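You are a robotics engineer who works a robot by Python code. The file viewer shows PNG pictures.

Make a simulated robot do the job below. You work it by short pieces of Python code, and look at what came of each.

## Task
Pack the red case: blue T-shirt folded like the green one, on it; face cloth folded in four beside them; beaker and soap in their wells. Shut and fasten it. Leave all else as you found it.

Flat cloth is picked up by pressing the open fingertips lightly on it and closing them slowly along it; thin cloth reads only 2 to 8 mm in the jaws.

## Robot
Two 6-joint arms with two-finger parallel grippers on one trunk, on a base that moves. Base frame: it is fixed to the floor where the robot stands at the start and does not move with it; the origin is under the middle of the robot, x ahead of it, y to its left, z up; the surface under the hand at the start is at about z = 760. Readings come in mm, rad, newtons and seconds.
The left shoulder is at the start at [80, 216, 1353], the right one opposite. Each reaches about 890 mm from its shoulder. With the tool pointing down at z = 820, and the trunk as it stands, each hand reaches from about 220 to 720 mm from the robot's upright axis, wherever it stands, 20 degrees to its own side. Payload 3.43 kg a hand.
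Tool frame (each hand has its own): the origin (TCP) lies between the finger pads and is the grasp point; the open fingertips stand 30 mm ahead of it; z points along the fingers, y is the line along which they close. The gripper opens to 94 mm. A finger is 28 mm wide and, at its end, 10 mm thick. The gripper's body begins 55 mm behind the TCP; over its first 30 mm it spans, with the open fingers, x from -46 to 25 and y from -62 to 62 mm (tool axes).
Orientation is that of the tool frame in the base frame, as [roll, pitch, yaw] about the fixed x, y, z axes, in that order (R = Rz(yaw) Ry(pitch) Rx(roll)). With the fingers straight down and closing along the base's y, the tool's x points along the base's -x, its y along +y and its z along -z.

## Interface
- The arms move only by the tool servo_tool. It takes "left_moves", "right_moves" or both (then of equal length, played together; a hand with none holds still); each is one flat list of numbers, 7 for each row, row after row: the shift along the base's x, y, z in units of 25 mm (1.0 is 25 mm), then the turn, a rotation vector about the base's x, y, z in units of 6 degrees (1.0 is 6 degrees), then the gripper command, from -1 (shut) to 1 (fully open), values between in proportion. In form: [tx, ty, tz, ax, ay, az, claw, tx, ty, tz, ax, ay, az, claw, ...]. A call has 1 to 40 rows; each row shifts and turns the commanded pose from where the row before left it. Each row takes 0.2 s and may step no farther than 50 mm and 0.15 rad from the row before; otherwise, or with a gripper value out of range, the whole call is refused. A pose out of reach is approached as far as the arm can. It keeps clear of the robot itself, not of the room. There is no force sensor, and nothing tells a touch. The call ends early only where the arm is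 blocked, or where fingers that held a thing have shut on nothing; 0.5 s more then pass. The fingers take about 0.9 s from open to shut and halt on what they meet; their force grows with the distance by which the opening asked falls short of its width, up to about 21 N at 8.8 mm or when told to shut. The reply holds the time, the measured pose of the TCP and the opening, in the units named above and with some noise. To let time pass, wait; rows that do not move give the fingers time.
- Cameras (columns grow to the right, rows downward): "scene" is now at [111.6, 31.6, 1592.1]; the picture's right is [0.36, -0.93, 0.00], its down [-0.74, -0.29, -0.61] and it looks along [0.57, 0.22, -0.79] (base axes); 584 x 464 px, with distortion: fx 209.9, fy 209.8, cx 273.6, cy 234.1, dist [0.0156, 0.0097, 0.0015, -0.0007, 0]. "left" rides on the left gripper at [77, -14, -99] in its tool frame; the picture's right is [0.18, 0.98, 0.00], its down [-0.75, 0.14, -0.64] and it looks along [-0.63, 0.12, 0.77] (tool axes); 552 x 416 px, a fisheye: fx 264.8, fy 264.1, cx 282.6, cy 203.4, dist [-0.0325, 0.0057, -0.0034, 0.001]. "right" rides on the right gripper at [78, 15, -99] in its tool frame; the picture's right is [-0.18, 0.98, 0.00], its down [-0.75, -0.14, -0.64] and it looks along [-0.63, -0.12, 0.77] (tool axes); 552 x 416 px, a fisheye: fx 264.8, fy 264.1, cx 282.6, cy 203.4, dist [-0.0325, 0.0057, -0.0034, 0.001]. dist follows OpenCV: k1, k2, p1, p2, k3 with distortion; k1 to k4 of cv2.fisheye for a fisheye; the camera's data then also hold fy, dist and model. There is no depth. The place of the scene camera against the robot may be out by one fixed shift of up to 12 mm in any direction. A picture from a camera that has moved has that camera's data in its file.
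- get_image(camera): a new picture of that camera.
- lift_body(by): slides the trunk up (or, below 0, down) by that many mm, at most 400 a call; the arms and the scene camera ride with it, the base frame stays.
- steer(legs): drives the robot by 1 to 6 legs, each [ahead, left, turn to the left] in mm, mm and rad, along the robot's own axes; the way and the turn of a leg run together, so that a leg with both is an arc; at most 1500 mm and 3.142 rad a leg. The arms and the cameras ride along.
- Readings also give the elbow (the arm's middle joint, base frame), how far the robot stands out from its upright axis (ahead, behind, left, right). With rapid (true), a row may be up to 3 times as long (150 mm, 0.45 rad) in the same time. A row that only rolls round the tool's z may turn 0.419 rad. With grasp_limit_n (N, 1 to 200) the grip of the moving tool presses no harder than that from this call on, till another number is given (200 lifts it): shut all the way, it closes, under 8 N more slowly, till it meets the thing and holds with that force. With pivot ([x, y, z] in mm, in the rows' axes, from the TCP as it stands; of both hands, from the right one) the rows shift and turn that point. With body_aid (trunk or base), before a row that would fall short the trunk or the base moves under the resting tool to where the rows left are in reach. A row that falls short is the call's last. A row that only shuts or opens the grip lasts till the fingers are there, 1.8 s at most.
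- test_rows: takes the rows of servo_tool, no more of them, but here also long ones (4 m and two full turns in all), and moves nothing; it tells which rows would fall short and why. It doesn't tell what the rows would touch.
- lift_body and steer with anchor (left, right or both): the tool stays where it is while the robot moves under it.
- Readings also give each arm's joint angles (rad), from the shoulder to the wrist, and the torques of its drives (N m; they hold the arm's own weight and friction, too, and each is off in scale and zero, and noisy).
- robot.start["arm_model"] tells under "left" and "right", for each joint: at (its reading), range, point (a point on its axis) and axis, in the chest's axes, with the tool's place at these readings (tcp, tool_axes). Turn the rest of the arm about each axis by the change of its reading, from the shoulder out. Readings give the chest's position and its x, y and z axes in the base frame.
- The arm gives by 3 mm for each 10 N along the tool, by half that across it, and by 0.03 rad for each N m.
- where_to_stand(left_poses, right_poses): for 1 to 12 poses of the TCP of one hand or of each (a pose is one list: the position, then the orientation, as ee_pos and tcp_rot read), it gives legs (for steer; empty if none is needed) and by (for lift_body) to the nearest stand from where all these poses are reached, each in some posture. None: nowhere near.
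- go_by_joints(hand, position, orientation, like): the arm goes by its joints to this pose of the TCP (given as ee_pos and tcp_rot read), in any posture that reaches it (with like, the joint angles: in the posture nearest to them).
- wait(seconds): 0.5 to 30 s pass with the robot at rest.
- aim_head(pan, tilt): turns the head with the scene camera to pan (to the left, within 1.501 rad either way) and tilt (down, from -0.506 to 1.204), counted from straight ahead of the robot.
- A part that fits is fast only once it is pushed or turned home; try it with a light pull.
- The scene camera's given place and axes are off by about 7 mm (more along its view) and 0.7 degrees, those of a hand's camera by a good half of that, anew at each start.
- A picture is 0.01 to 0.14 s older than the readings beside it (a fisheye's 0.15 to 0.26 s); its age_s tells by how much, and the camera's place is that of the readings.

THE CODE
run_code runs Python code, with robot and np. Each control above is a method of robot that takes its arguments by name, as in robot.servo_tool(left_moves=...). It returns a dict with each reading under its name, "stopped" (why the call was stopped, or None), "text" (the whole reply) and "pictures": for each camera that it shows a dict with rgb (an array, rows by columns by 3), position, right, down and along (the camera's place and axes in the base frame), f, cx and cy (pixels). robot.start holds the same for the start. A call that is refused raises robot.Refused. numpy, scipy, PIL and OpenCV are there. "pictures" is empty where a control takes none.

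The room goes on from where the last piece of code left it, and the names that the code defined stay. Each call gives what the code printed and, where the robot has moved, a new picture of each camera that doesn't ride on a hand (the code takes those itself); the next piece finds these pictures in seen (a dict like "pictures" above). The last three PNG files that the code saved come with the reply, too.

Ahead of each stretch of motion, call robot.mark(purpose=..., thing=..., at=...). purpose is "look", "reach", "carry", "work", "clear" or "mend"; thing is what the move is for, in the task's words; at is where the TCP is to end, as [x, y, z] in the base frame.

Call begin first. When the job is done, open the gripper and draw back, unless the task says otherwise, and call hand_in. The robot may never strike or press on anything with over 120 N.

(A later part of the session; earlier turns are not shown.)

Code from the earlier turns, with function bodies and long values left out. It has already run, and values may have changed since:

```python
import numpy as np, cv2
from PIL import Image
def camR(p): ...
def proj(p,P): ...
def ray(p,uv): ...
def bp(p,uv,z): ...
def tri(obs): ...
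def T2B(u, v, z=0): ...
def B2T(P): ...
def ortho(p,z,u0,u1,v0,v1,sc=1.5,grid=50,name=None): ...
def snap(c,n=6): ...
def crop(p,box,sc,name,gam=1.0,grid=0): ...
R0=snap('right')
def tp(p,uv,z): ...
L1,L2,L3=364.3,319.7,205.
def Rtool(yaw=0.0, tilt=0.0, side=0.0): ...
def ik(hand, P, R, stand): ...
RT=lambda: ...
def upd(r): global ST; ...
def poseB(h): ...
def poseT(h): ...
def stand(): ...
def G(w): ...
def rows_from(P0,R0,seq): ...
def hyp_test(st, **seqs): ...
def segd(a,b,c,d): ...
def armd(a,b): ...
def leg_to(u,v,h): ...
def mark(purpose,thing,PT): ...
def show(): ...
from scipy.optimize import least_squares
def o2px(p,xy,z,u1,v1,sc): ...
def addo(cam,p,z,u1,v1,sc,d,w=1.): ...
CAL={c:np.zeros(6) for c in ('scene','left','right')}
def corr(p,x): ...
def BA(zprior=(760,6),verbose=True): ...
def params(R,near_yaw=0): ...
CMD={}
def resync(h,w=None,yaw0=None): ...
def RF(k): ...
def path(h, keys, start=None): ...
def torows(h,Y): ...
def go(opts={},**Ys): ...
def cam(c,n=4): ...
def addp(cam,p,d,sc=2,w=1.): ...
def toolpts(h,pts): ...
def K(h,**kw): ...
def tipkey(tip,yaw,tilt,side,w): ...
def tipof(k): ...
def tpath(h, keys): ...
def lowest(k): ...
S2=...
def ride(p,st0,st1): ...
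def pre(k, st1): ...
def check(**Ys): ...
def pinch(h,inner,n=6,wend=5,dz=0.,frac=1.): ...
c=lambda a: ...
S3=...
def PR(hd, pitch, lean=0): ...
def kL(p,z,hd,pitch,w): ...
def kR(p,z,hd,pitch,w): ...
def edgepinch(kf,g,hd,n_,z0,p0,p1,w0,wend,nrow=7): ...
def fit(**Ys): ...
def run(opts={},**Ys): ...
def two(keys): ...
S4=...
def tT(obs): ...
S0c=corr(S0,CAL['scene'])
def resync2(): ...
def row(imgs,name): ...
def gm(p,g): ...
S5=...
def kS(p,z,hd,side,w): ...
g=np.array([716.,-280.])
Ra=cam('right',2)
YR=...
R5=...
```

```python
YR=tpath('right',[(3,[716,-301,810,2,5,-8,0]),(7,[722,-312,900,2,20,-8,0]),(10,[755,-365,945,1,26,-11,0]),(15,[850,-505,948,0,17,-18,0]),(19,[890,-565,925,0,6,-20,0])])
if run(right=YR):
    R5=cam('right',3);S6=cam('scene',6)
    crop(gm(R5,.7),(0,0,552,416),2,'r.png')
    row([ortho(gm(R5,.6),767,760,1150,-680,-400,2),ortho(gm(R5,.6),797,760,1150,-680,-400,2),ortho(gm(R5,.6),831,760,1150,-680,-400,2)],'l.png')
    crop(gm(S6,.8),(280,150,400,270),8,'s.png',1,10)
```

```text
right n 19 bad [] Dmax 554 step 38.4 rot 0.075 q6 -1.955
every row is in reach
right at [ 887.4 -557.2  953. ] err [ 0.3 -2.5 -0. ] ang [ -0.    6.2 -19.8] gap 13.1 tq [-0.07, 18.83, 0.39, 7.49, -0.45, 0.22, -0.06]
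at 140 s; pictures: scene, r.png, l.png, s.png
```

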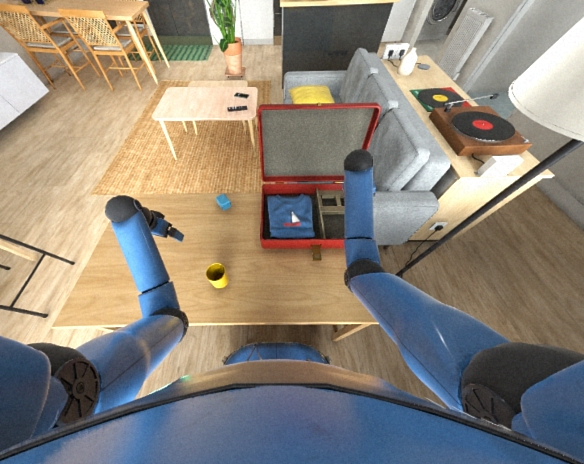

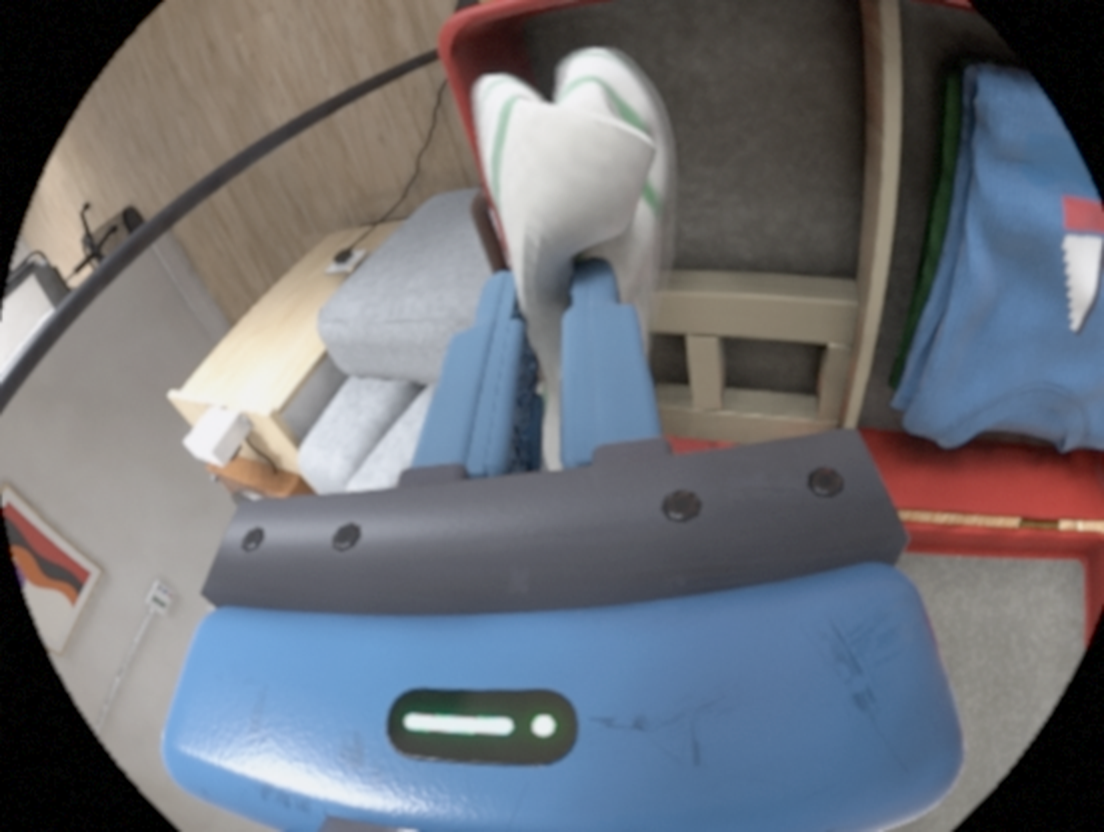

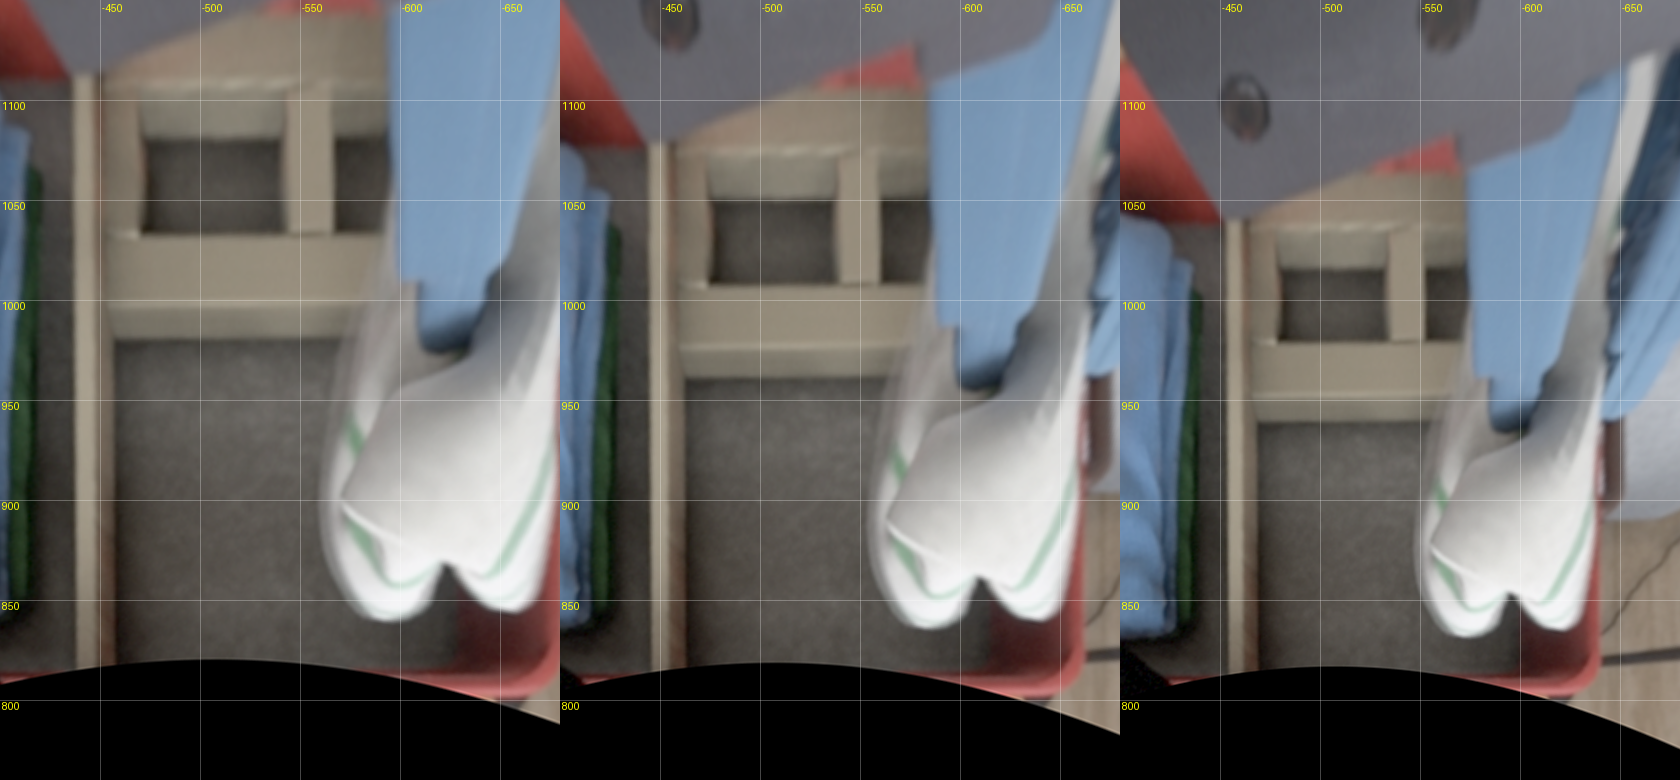

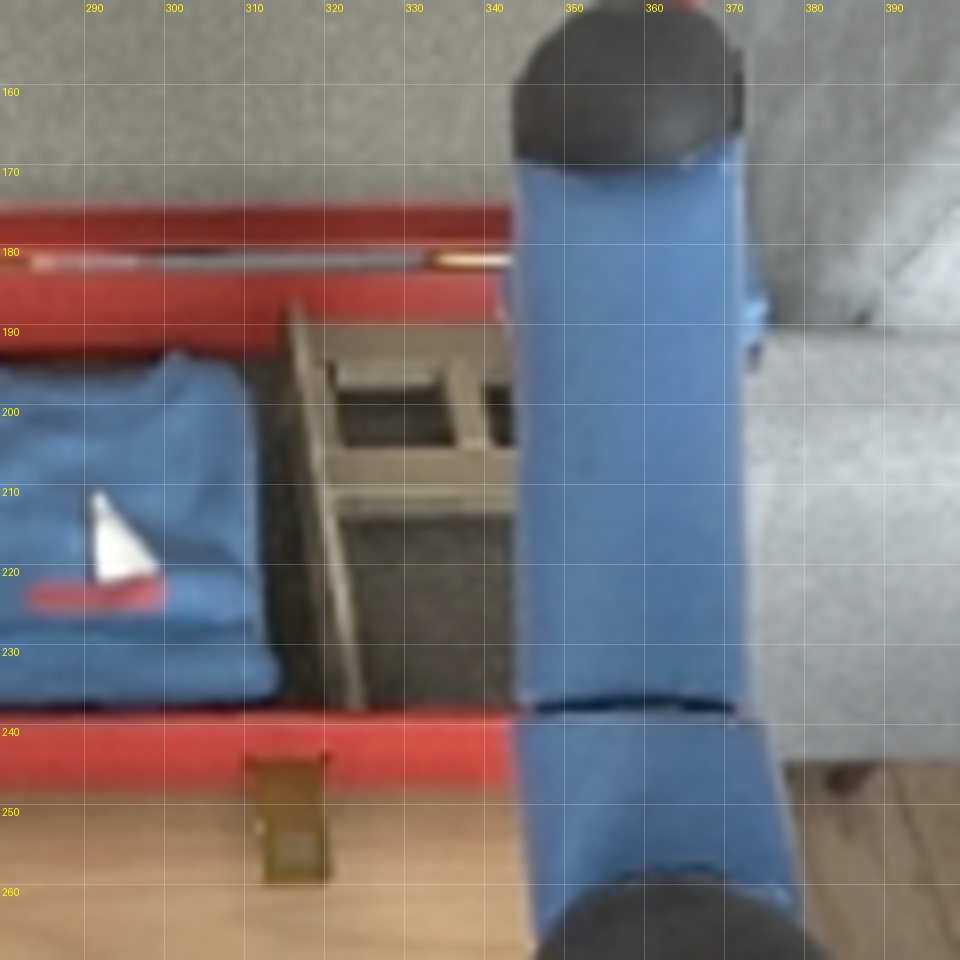

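```python
YR=tpath('right',[(3,[892,-559,900,0,3,-20,0]),(6,[893,-584,872,0,1,-20,0]),(8,[893,-587,855,0,0,-20,0]),(12,[893,-555,825,0,0,-21,0]),(15,[893,-528,803,0,0,-22,0])])
if run(right=YR):
    R5=cam('right',2)
    crop(gm(R5,.7),(0,0,552,416),2,'r.png')
    row([ortho(gm(R5,.6),772,760,1150,-680,-400,2),ortho(gm(R5,.6),797,760,1150,-680,-400,2)],'l.png')
```

```text
right n 15 bad [] Dmax 627 step 15.0 rot 0.021 q6 -1.903
every row is in reach
right at [ 894.1 -518.9  830.6] err [ 1.1 -2.2 -0.2] ang [  0.1   0.2 -21.8] gap 13.1 tq [0.4, 20.04, -0.05, 6.64, -0.49, 0.02, -0.09]
at 143 s; pictures: scene, r.png, l.png
```

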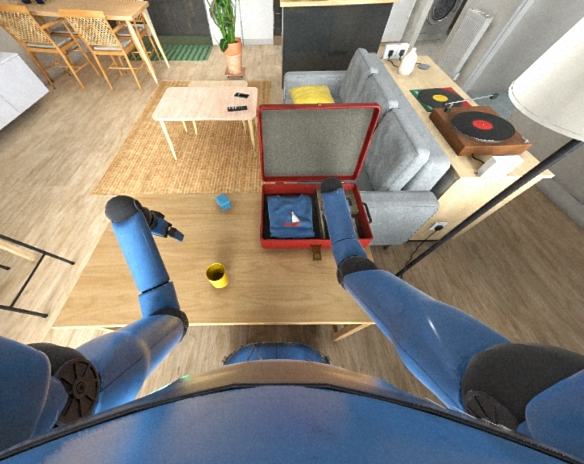

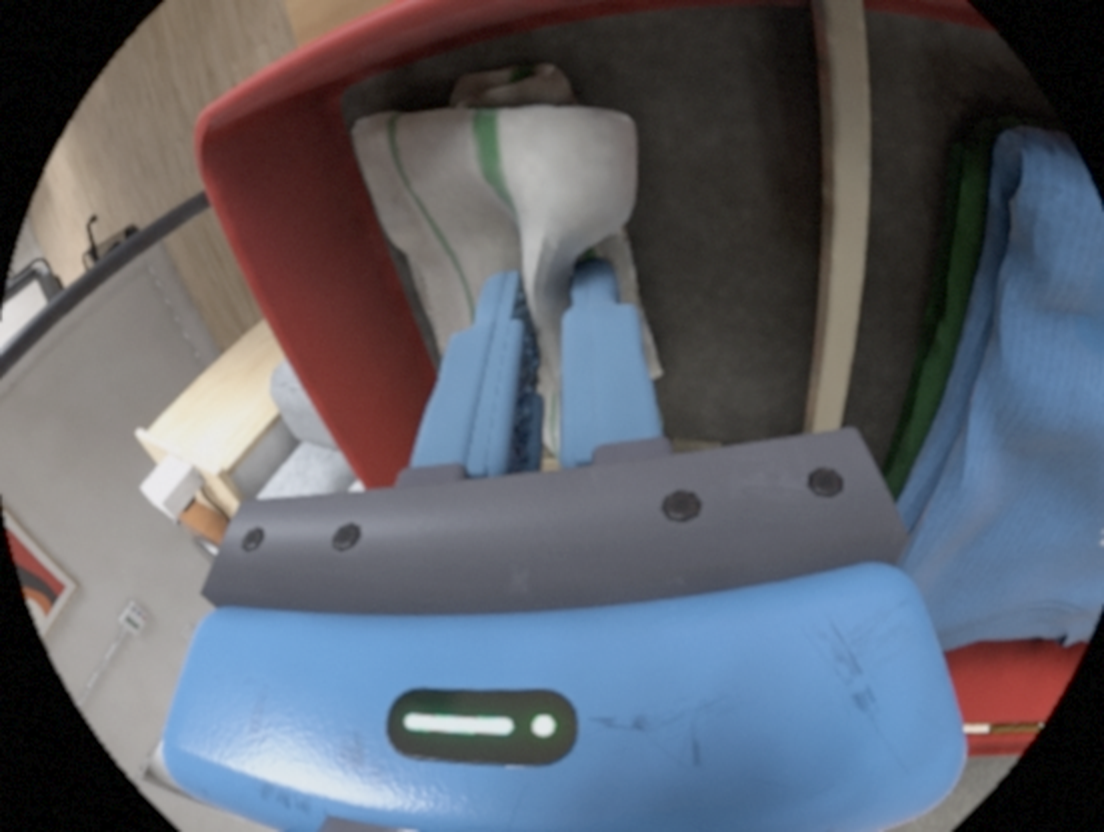

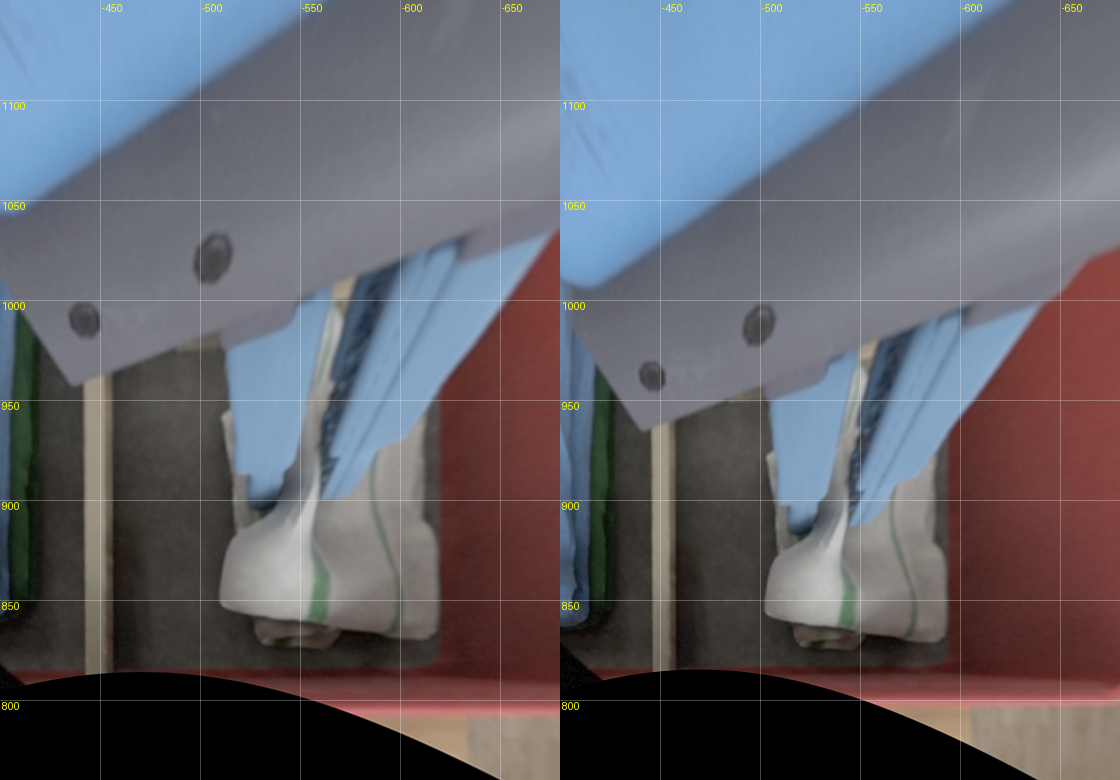

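```python
mark('mend','face cloth',[893,-580,905])
YR=tpath('right',[(4,[894,-548,866,0,0,-23,0]),(6,[895,-570,880,0,0,-25,0]),(8,[895,-588,880,0,0,-26,0])])
if run(right=YR):
    R5=cam('right',2)
    crop(gm(R5,.7),(0,0,552,416),2,'r.png')
    row([ortho(gm(R5,.6),775,760,1150,-680,-400,2),ortho(gm(R5,.6),800,760,1150,-680,-400,2)],'l.png')
    S6=cam('scene',6);crop(gm(S6,.7),(280,150,400,270),8,'s.png',1,10)
```

```text
right n 8 bad [] Dmax 621 step 19.6 rot 0.018 q6 -1.822
every row is in reach
right at [ 896.2 -576.4  906.8] err [ 1.2 -1.5 -0.2] ang [ -0.1  -0.  -26. ] gap 13.1 tq [0.0, 19.66, -0.37, 7.58, -0.85, 0.12, -0.11]
at 146 s; pictures: scene, r.png, l.png, s.png
```

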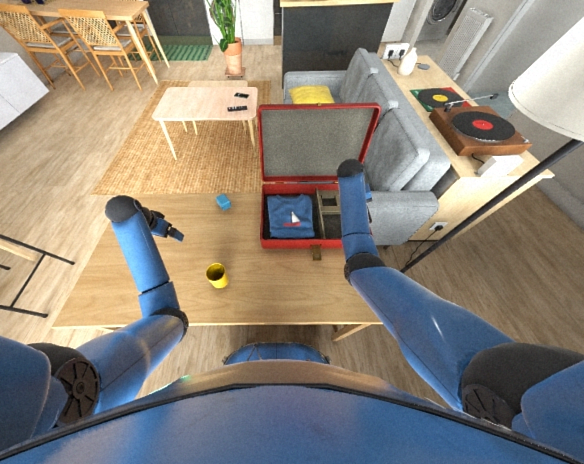

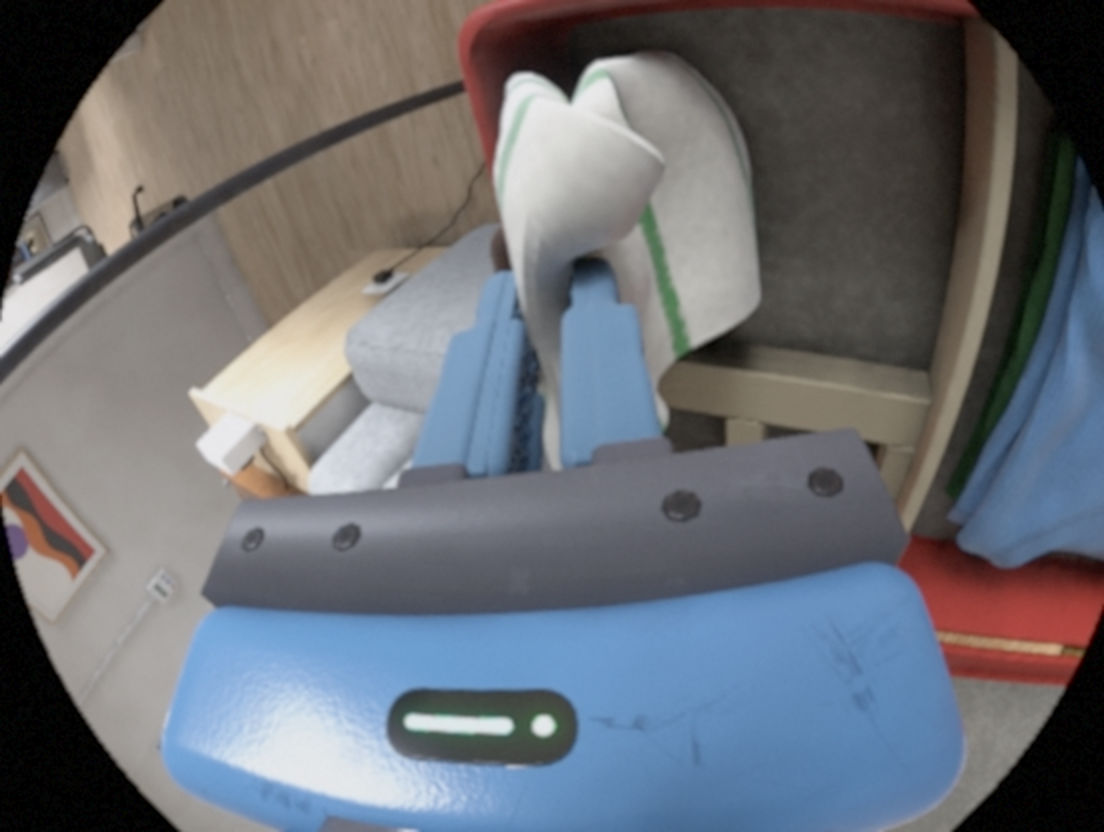

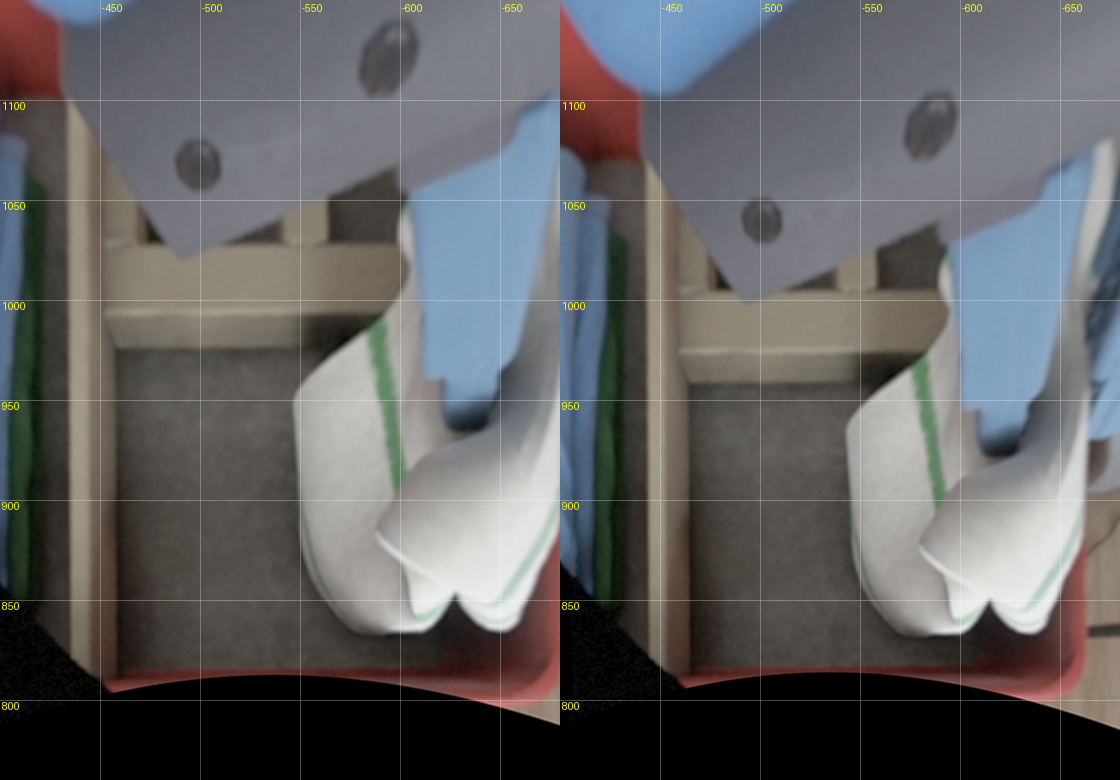

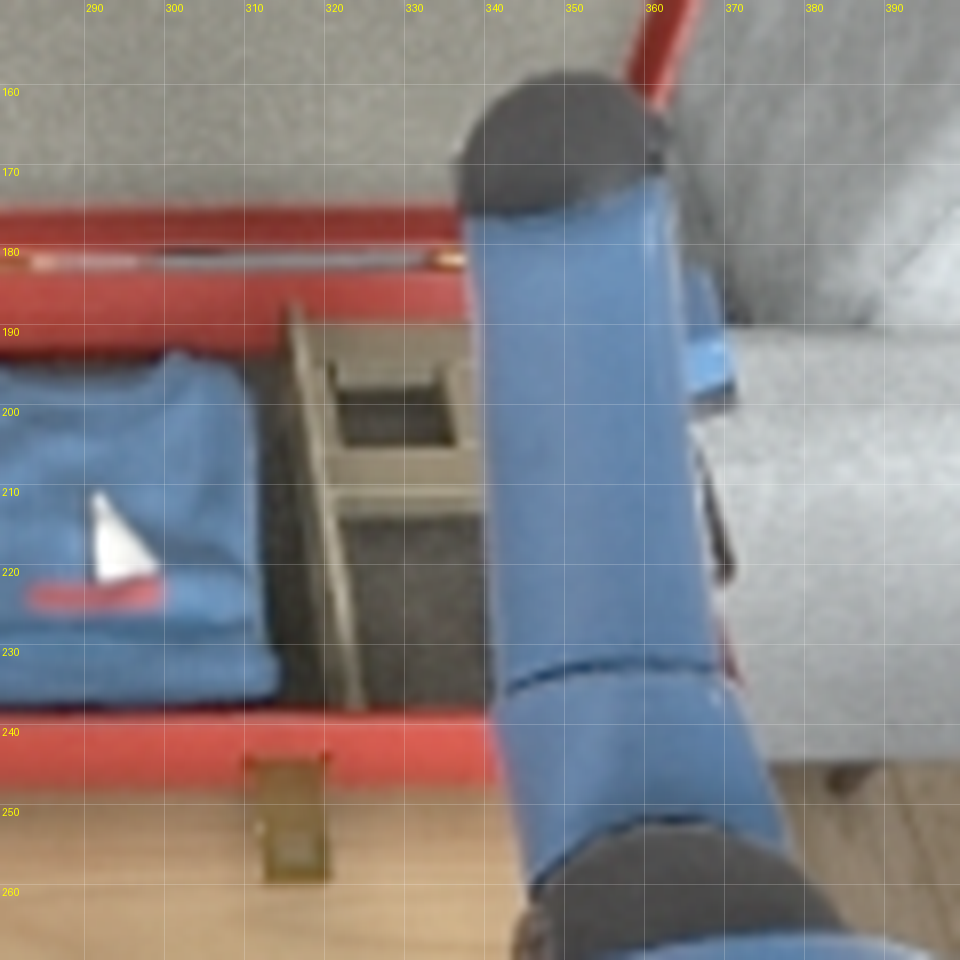

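```python
YR=tpath('right',[(3,[895,-598,935,0,2,-28,0]),(7,[894,-668,938,0,2,-30,0]),(10,[893,-674,895,0,0,-30,0]),(14,[893,-622,868,0,0,-30,0]),(18,[893,-570,848,0,0,-28,0]),(22,[893,-528,815,0,0,-24,0])])
mark('mend','face cloth',[893,-516,842])
if run(right=YR):
    R5=cam('right',2)
    crop(gm(R5,.7),(0,0,552,416),2,'r.png')
    row([ortho(gm(R5,.6),775,760,1150,-680,-400,2),ortho(gm(R5,.6),800,760,1150,-680,-400,2)],'l.png')
```

```text
right n 22 bad [] Dmax 623 step 24.2 rot 0.022 q6 -1.899
every row is in reach
right at [ 893.  -517.2  842. ] err [-0.  -1.4 -0.4] ang [  0.3  -0.  -23.9] gap 13.1 tq [-0.21, 19.69, -0.34, 7.92, -0.38, -0.01, -0.17]
at 150 s; pictures: scene, r.png, l.png
```

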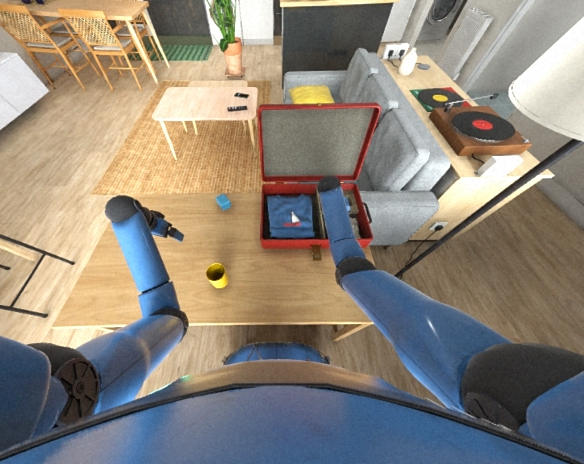

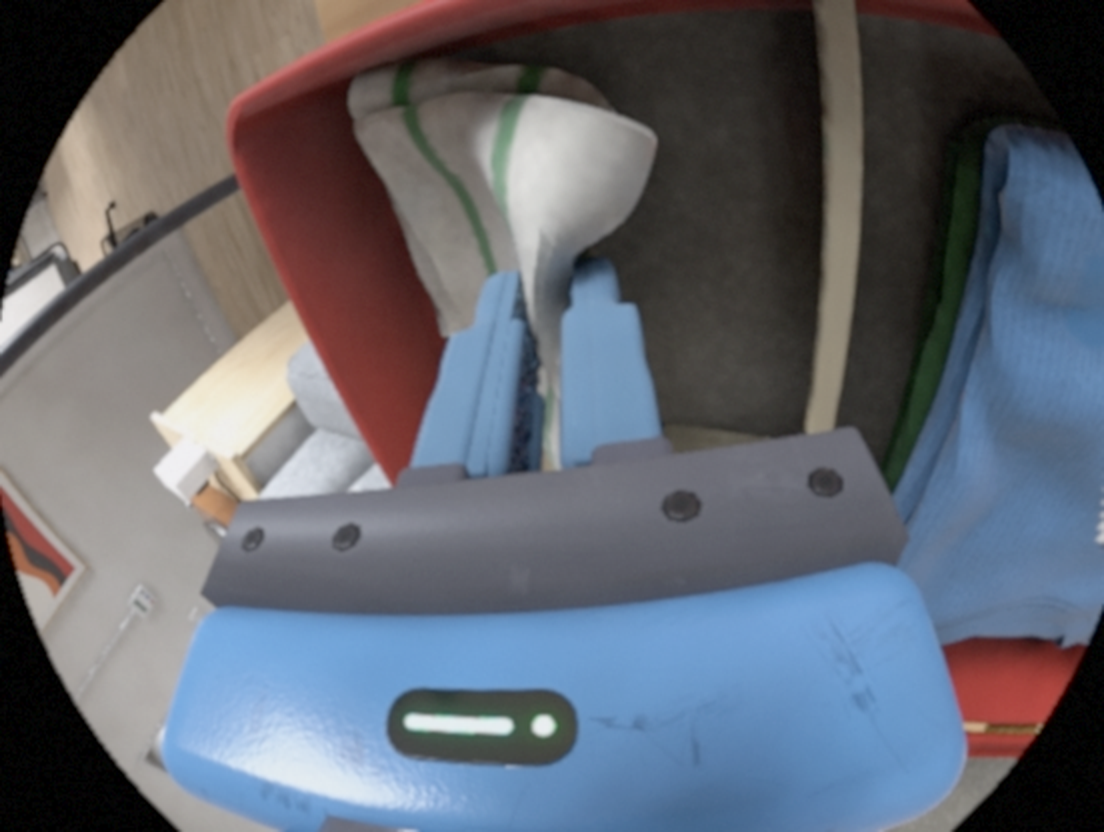

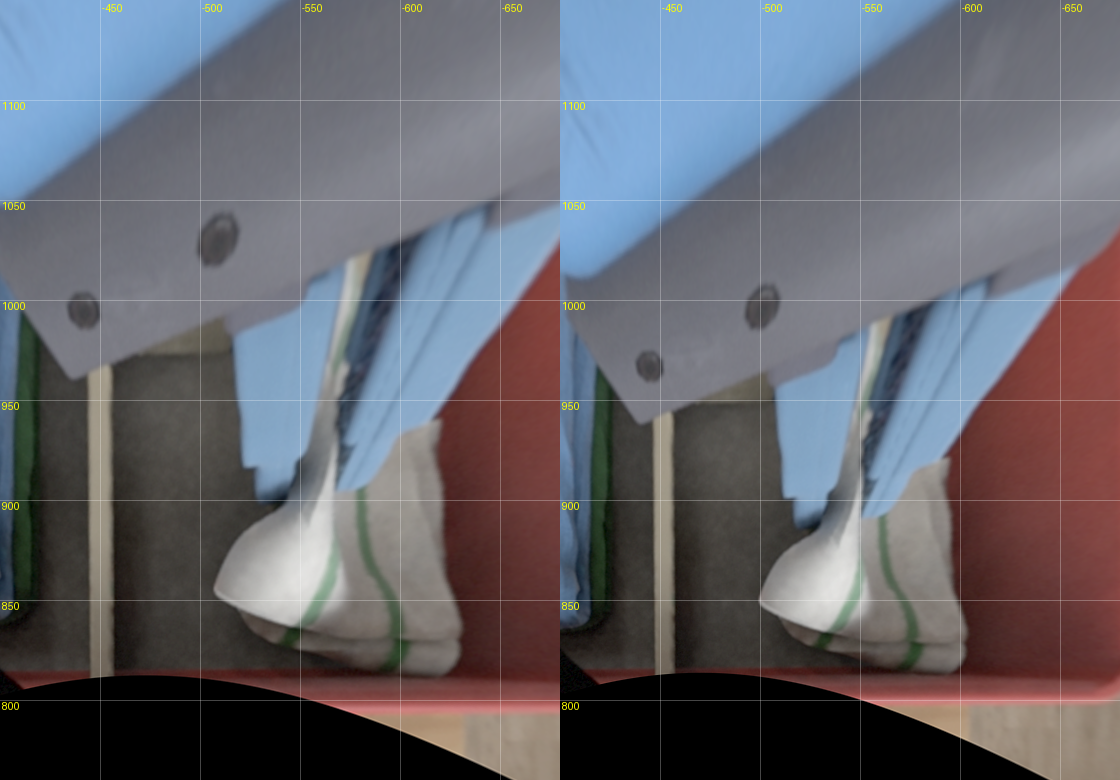

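```python
mark('carry','face cloth',[900,-497,816])
YR=tpath('right',[(3,[899,-513,798,0,0,-23,0]),(5,[901,-508,789,0,0,-22,0]),(7,[901,-509,791,0,0,-22,28]),(10,[901,-497,825,0,0,-19,30]),(14,[900,-500,880,0,6,-6,45])])
if run(right=YR):
    R7=cam('right',4)
    crop(gm(R7,.7),(0,0,552,416),2,'r.png')
    row([ortho(gm(R7,.6),782,760,1150,-680,-400,2),ortho(gm(R7,.6),795,760,1150,-680,-400,2)],'l.png')
    S7=cam('scene',6)
```

```text
right n 14 bad [] Dmax 642 step 18.0 rot 0.079 q6 -1.837
every row is in reach
right at [ 897.3 -498.1  909.8] err [ 0.4 -1.2  0.1] ang [ 0.3  6.  -6. ] gap 45.1 tq [0.92, 19.87, -0.28, 6.52, -0.14, 0.04, -0.02]
at 153 s; pictures: scene, r.png, l.png
```

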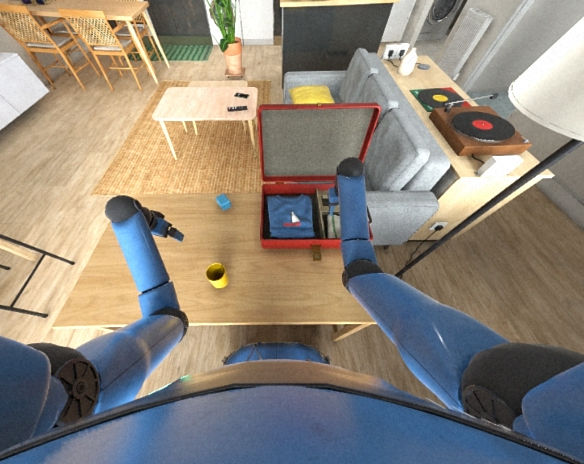

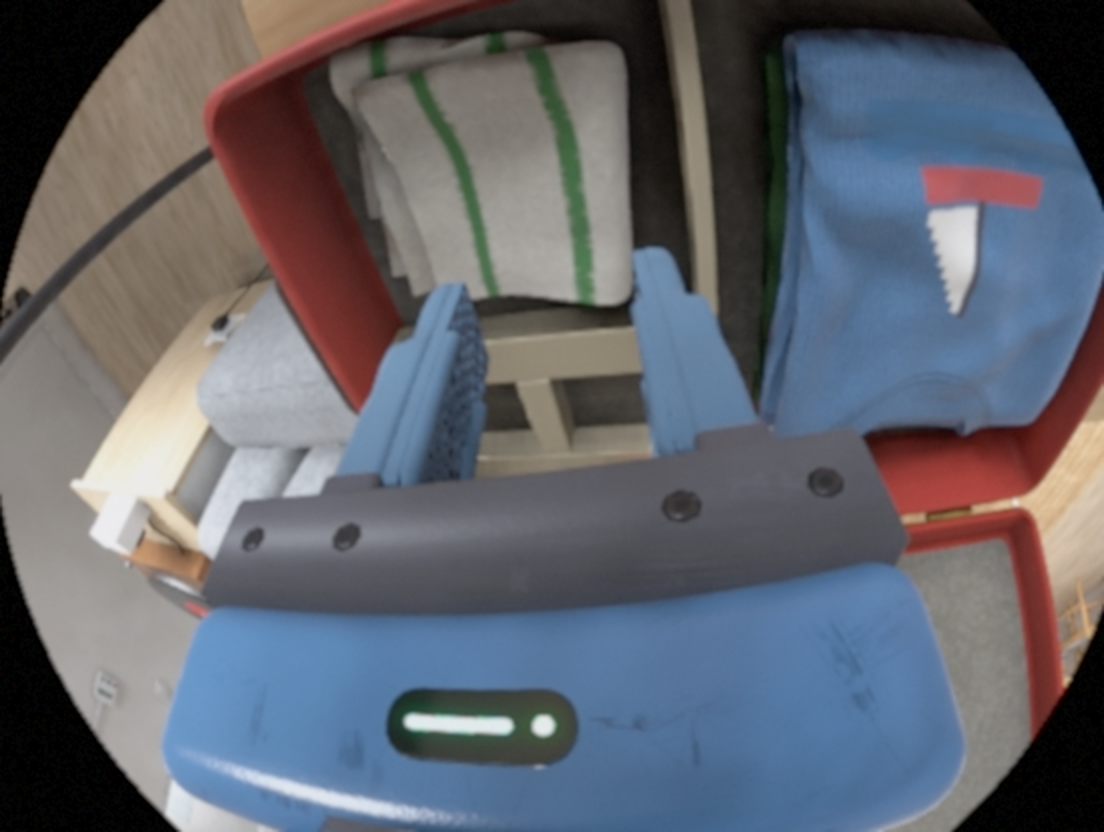

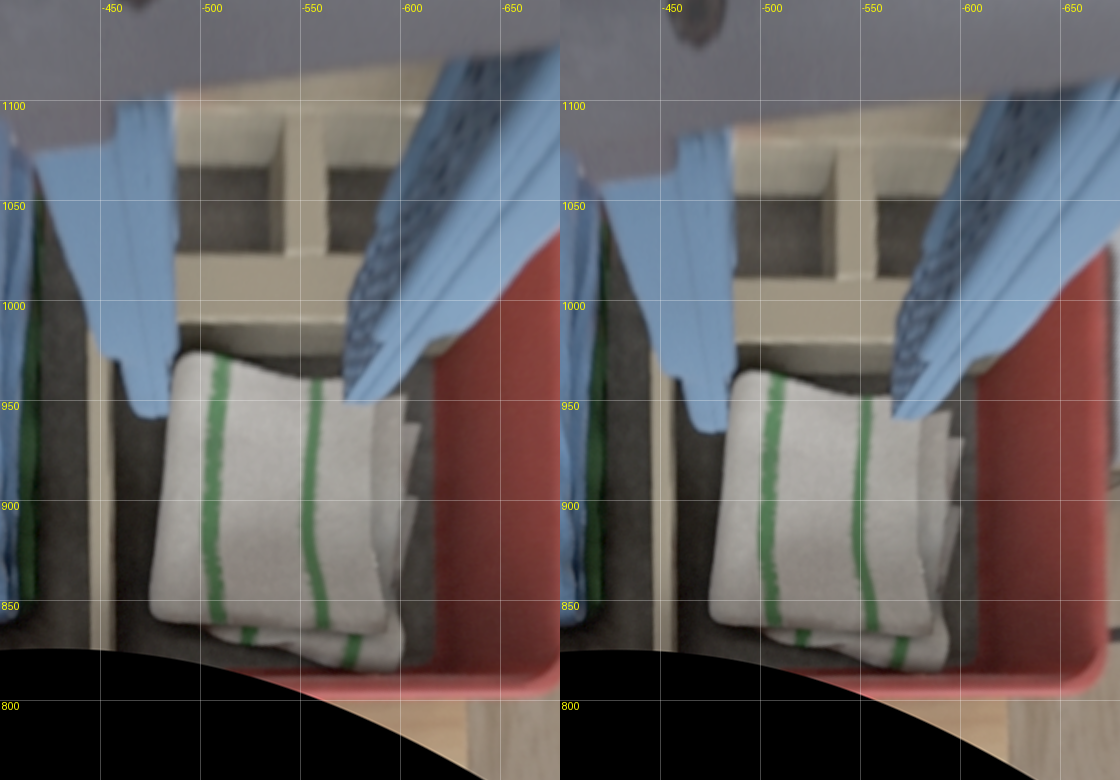

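```python
R7=cam('right',10)
crop(gm(R7,.6),(150,5,330,165),7,'r.png')
ortho(gm(R7,.6),775,790,1000,-640,-450,5.5,name='l.png',grid=25)
```

```text
at 153 s; pictures: r.png, l.png
```

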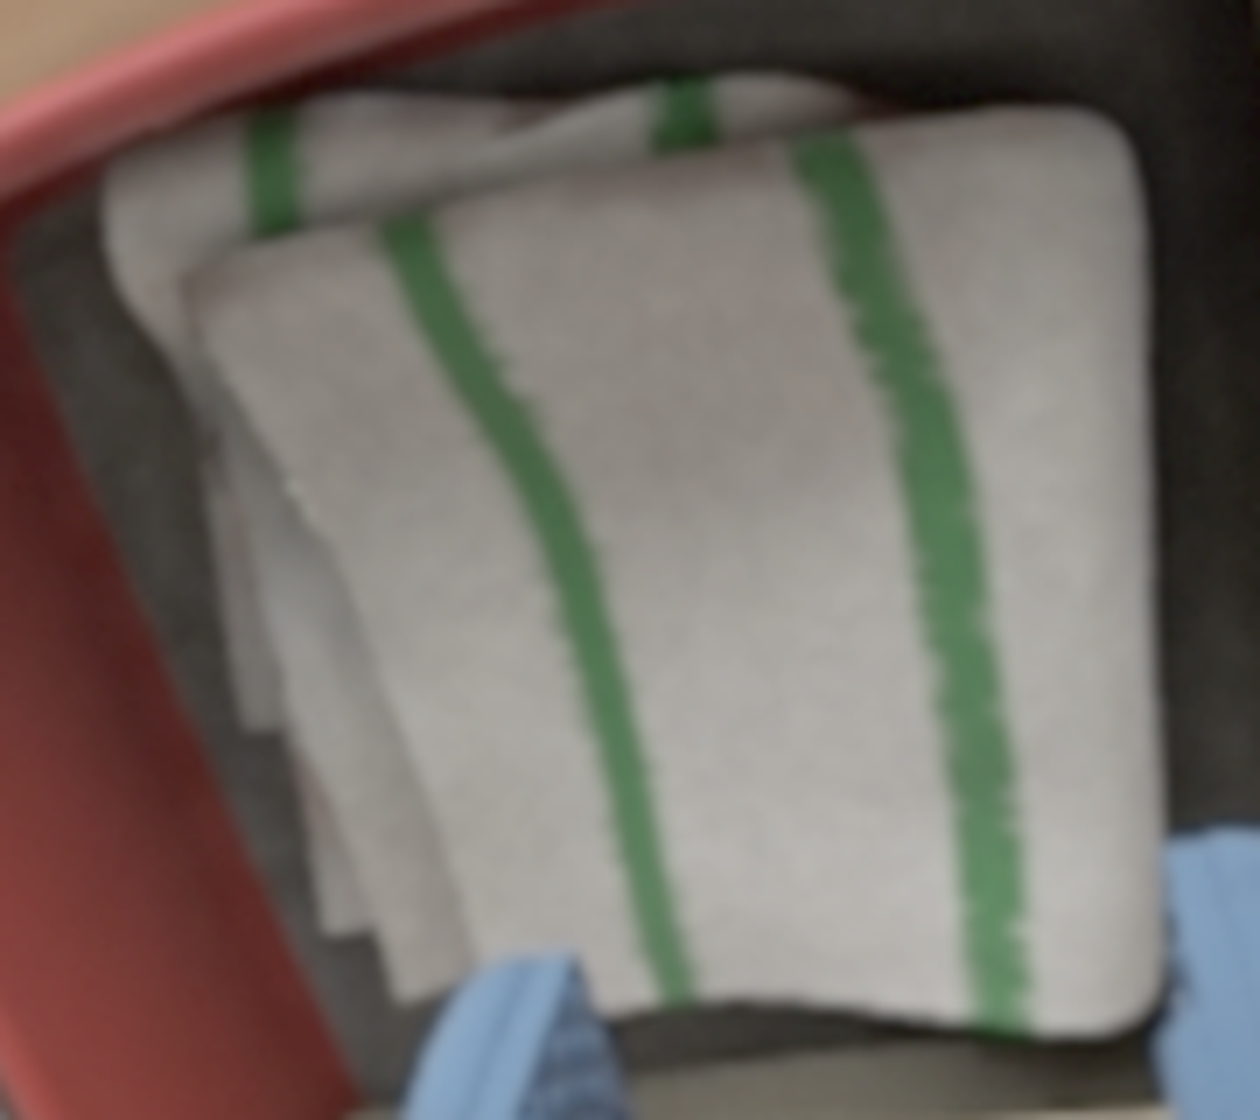

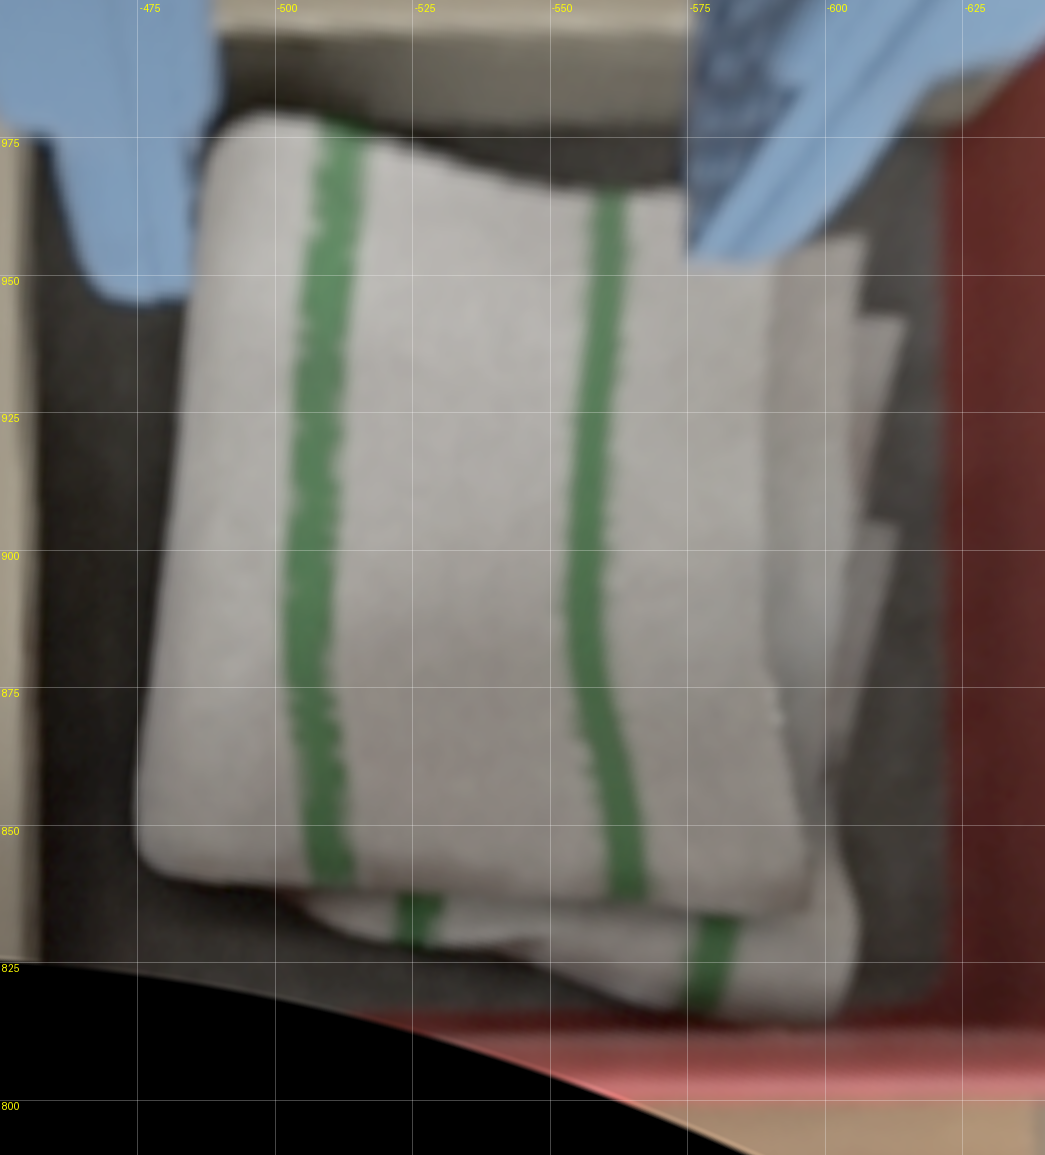

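```python
def blob(p,PTc,kind,rad=45,up=4):
    uv=proj(p,T2B(*PTc)); 
    if not(0<uv[0]<p['rgb'].shape[1] and 0<uv[1]<p['rgb'].shape[0]): return None
    x0,y0=int(max(uv[0]-rad,0)),int(max(uv[1]-rad,0)); a=p['rgb'][y0:int(uv[1]+rad),x0:int(uv[0]+rad)].astype(np.float32)
    a=cv2.resize(a,None,fx=up,fy=up,interpolation=cv2.INTER_CUBIC); R_,G_,B_=a[...,0],a[...,1],a[...,2]; s=R_+G_+B_+1
    f=(G_+B_-2*R_)/s-1.2*np.maximum(B_-G_-0.1*s,0)/s if kind=='soap' else (G_-B_)/s
    thr=0.12 if kind=='soap' else 0.235
    m=(f>thr).astype(np.uint8); n,lab,st_,cen=cv2.connectedComponentsWithStats(m)
    l=lab[int((uv[1]-y0)*up),int((uv[0]-x0)*up)]
    if l==0: return None
    ys,xs=np.nonzero(lab==l); hull=cv2.convexHull(np.stack([xs,ys],1).astype(np.int32))[:,0]
    vis=np.clip(a,0,255).astype(np.uint8).copy(); cv2.polylines(vis,[hull],True,(255,0,0),1)
    return (hull+.5)/up-.5+[x0,y0],Image.fromarray(vis)
ANG=np.linspace(0,2*np.pi,24,endpoint=False); DIRS=np.stack([np.cos(ANG),np.sin(ANG)])
def soap_pts(x,rr=3):
    cu,cv,yaw,Ln,Wd,H=x; c,s=np.cos(np.radians(yaw)),np.sin(np.radians(yaw)); P=[]
    for a in(-1,1):
        for b in(-1,1):
            for z in (0,1):
                for d in ((0,rr,rr),(rr,0,rr),(rr,rr,0),(1,1,rr),(1,rr,1),(rr,1,1)):
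                    l=a*(Ln/2-d[0]);w=b*(Wd/2-d[1]); P.append(T2B(cu+c*l-s*w,cv+s*l+c*w,760+(H-d[2] if z else d[2])))
    return np.array(P)
def beaker_pts(x):
    cu,cv,r0,r1,H=x; t=np.linspace(0,2*np.pi,48,endpoint=False)
    return np.vstack([T2B(cu+r0*np.cos(t),cv+r0*np.sin(t),761),T2B(cu+r1*np.cos(t),cv+r1*np.sin(t),760+H)])
def fitobj(views,fn,x0,PTc,kind):
    B=[(p,blob(p,PTc,kind,rad=r)) for p,r in views]; B=[(p,b) for p,b in B if b is not None]
    def f(x):
        r=[]
        for i,(p,b) in enumerate(B):
            off=x[len(x0)+2*i:len(x0)+2*i+2]
            r+=list(((proj(p,fn(x[:len(x0)]))+off)@DIRS).max(0)-(b[0]@DIRS).max(0))+list(off*1.5)
        return np.array(r)
    s=least_squares(f,np.r_[x0,np.zeros(2*len(B))],loss='soft_l1',f_scale=0.5); print(kind,np.round(s.x[:len(x0)],1),'rms',np.round(np.sqrt(np.mean(s.fun**2)),2),len(B))
    return s.x[:len(x0)],[b[1].resize((250,250)) for p,b in B]
xs,v1=fitobj([(S0c,20),(S2,20),(S4,20),(S5,20),(S7,20),(corr(R0,CAL['right']),30)],soap_pts,[1050,-5,35,62,42,38],(1050,-5,780),'soap')
xb,v2=fitobj([(S0c,25),(S2,25),(S3,25),(S7,25),(corr(R0,CAL['right']),60)],beaker_pts,[657,-38,28,33,95],(657,-38,790),'beaker')
row(v1,'l.png');row(v2,'r.png')
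```

```text
soap [1049.7   -5.5   36.3   62.1   42.9   38.5] rms 5.31 6
beaker [664.2 -40.5  25.2  32.4  85.5] rms 0.2 2
at 153 s; pictures: l.png, r.png
```

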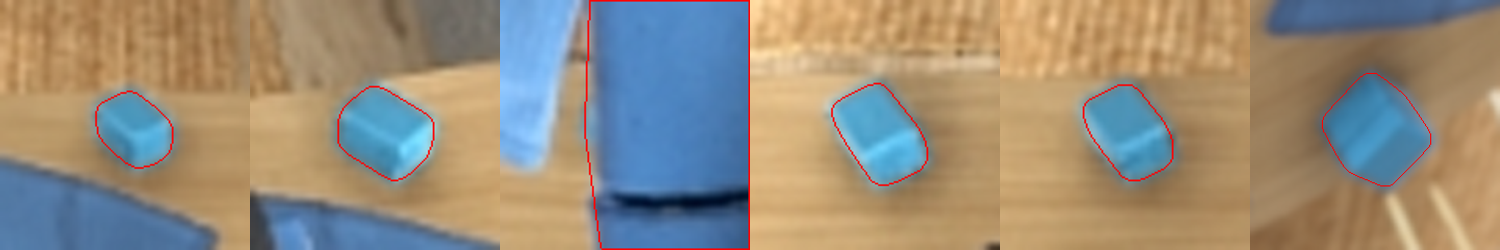

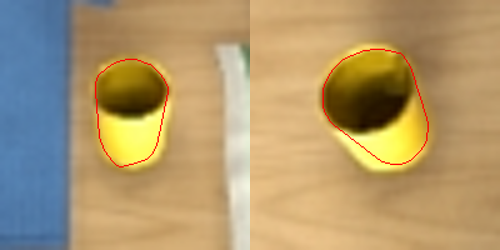

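```python
show()
```

```text
t 153.5 stop None stand [ 2.62017e+02 -2.55006e+02  1.00000e-03  1.31800e+03]
left [782.8 138.3 918.7] z [ 0.281 -0.002 -0.96 ] y [0.241 0.968 0.069] gap 90.2 q [0.433, 0.274, 0.0, 1.855, 0.126, -1.866, -0.635] tq [-0.68, 12.85, -0.01, 7.76, 0.14, 0.17, -0.03]
right [ 897.3 -498.1  909.8] z [ 0.105 -0.104 -0.989] y [ 0.005  0.995 -0.104] gap 45.1 q [0.012, 0.562, 0.0, 1.384, -0.106, -1.836, -0.045] tq [0.92, 19.87, -0.28, 6.52, -0.14, 0.04, -0.02]
at 153 s; pictures: none, as the robot has not moved
```

```python
S8=cam('scene',8); crop(S8,(0,0,584,464),2,'a.png',gam=0.8)
```

```text
at 153 s; pictures: a.png
```

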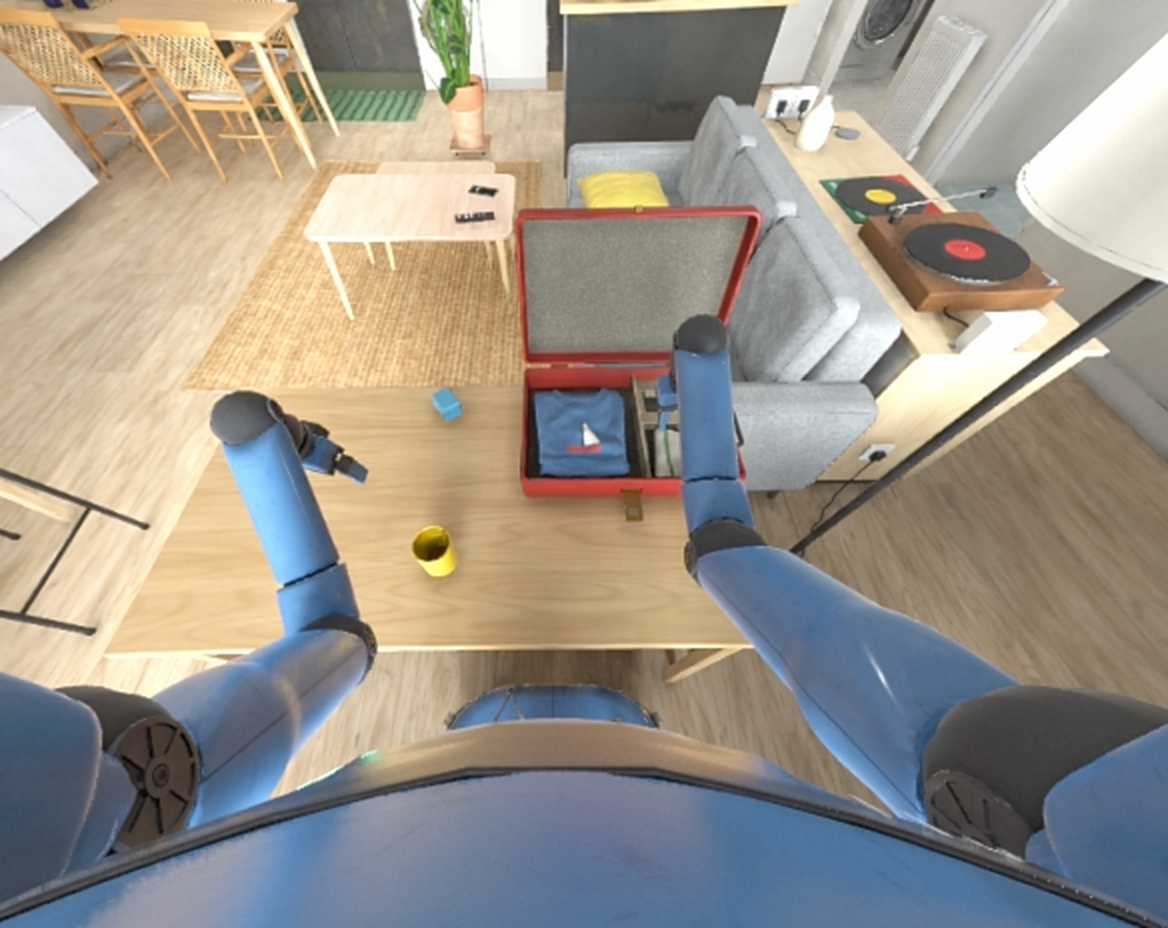

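```python
L8=cam('left',6); R8=cam('right',6)
crop(L8,(0,0,552,416),2,'a.png',gam=0.8); crop(R8,(0,0,552,416),2,'b.png',gam=0.7)
print(B2T(L8['position']),B2T(R8['position']),L1,L2,L3)
```

```text
[684.5720219  141.76913331 990.5889278 ] [ 814.85179541 -471.23175126 1003.74123358] 364.3 319.7 205.0
at 153 s; pictures: a.png, b.png
```

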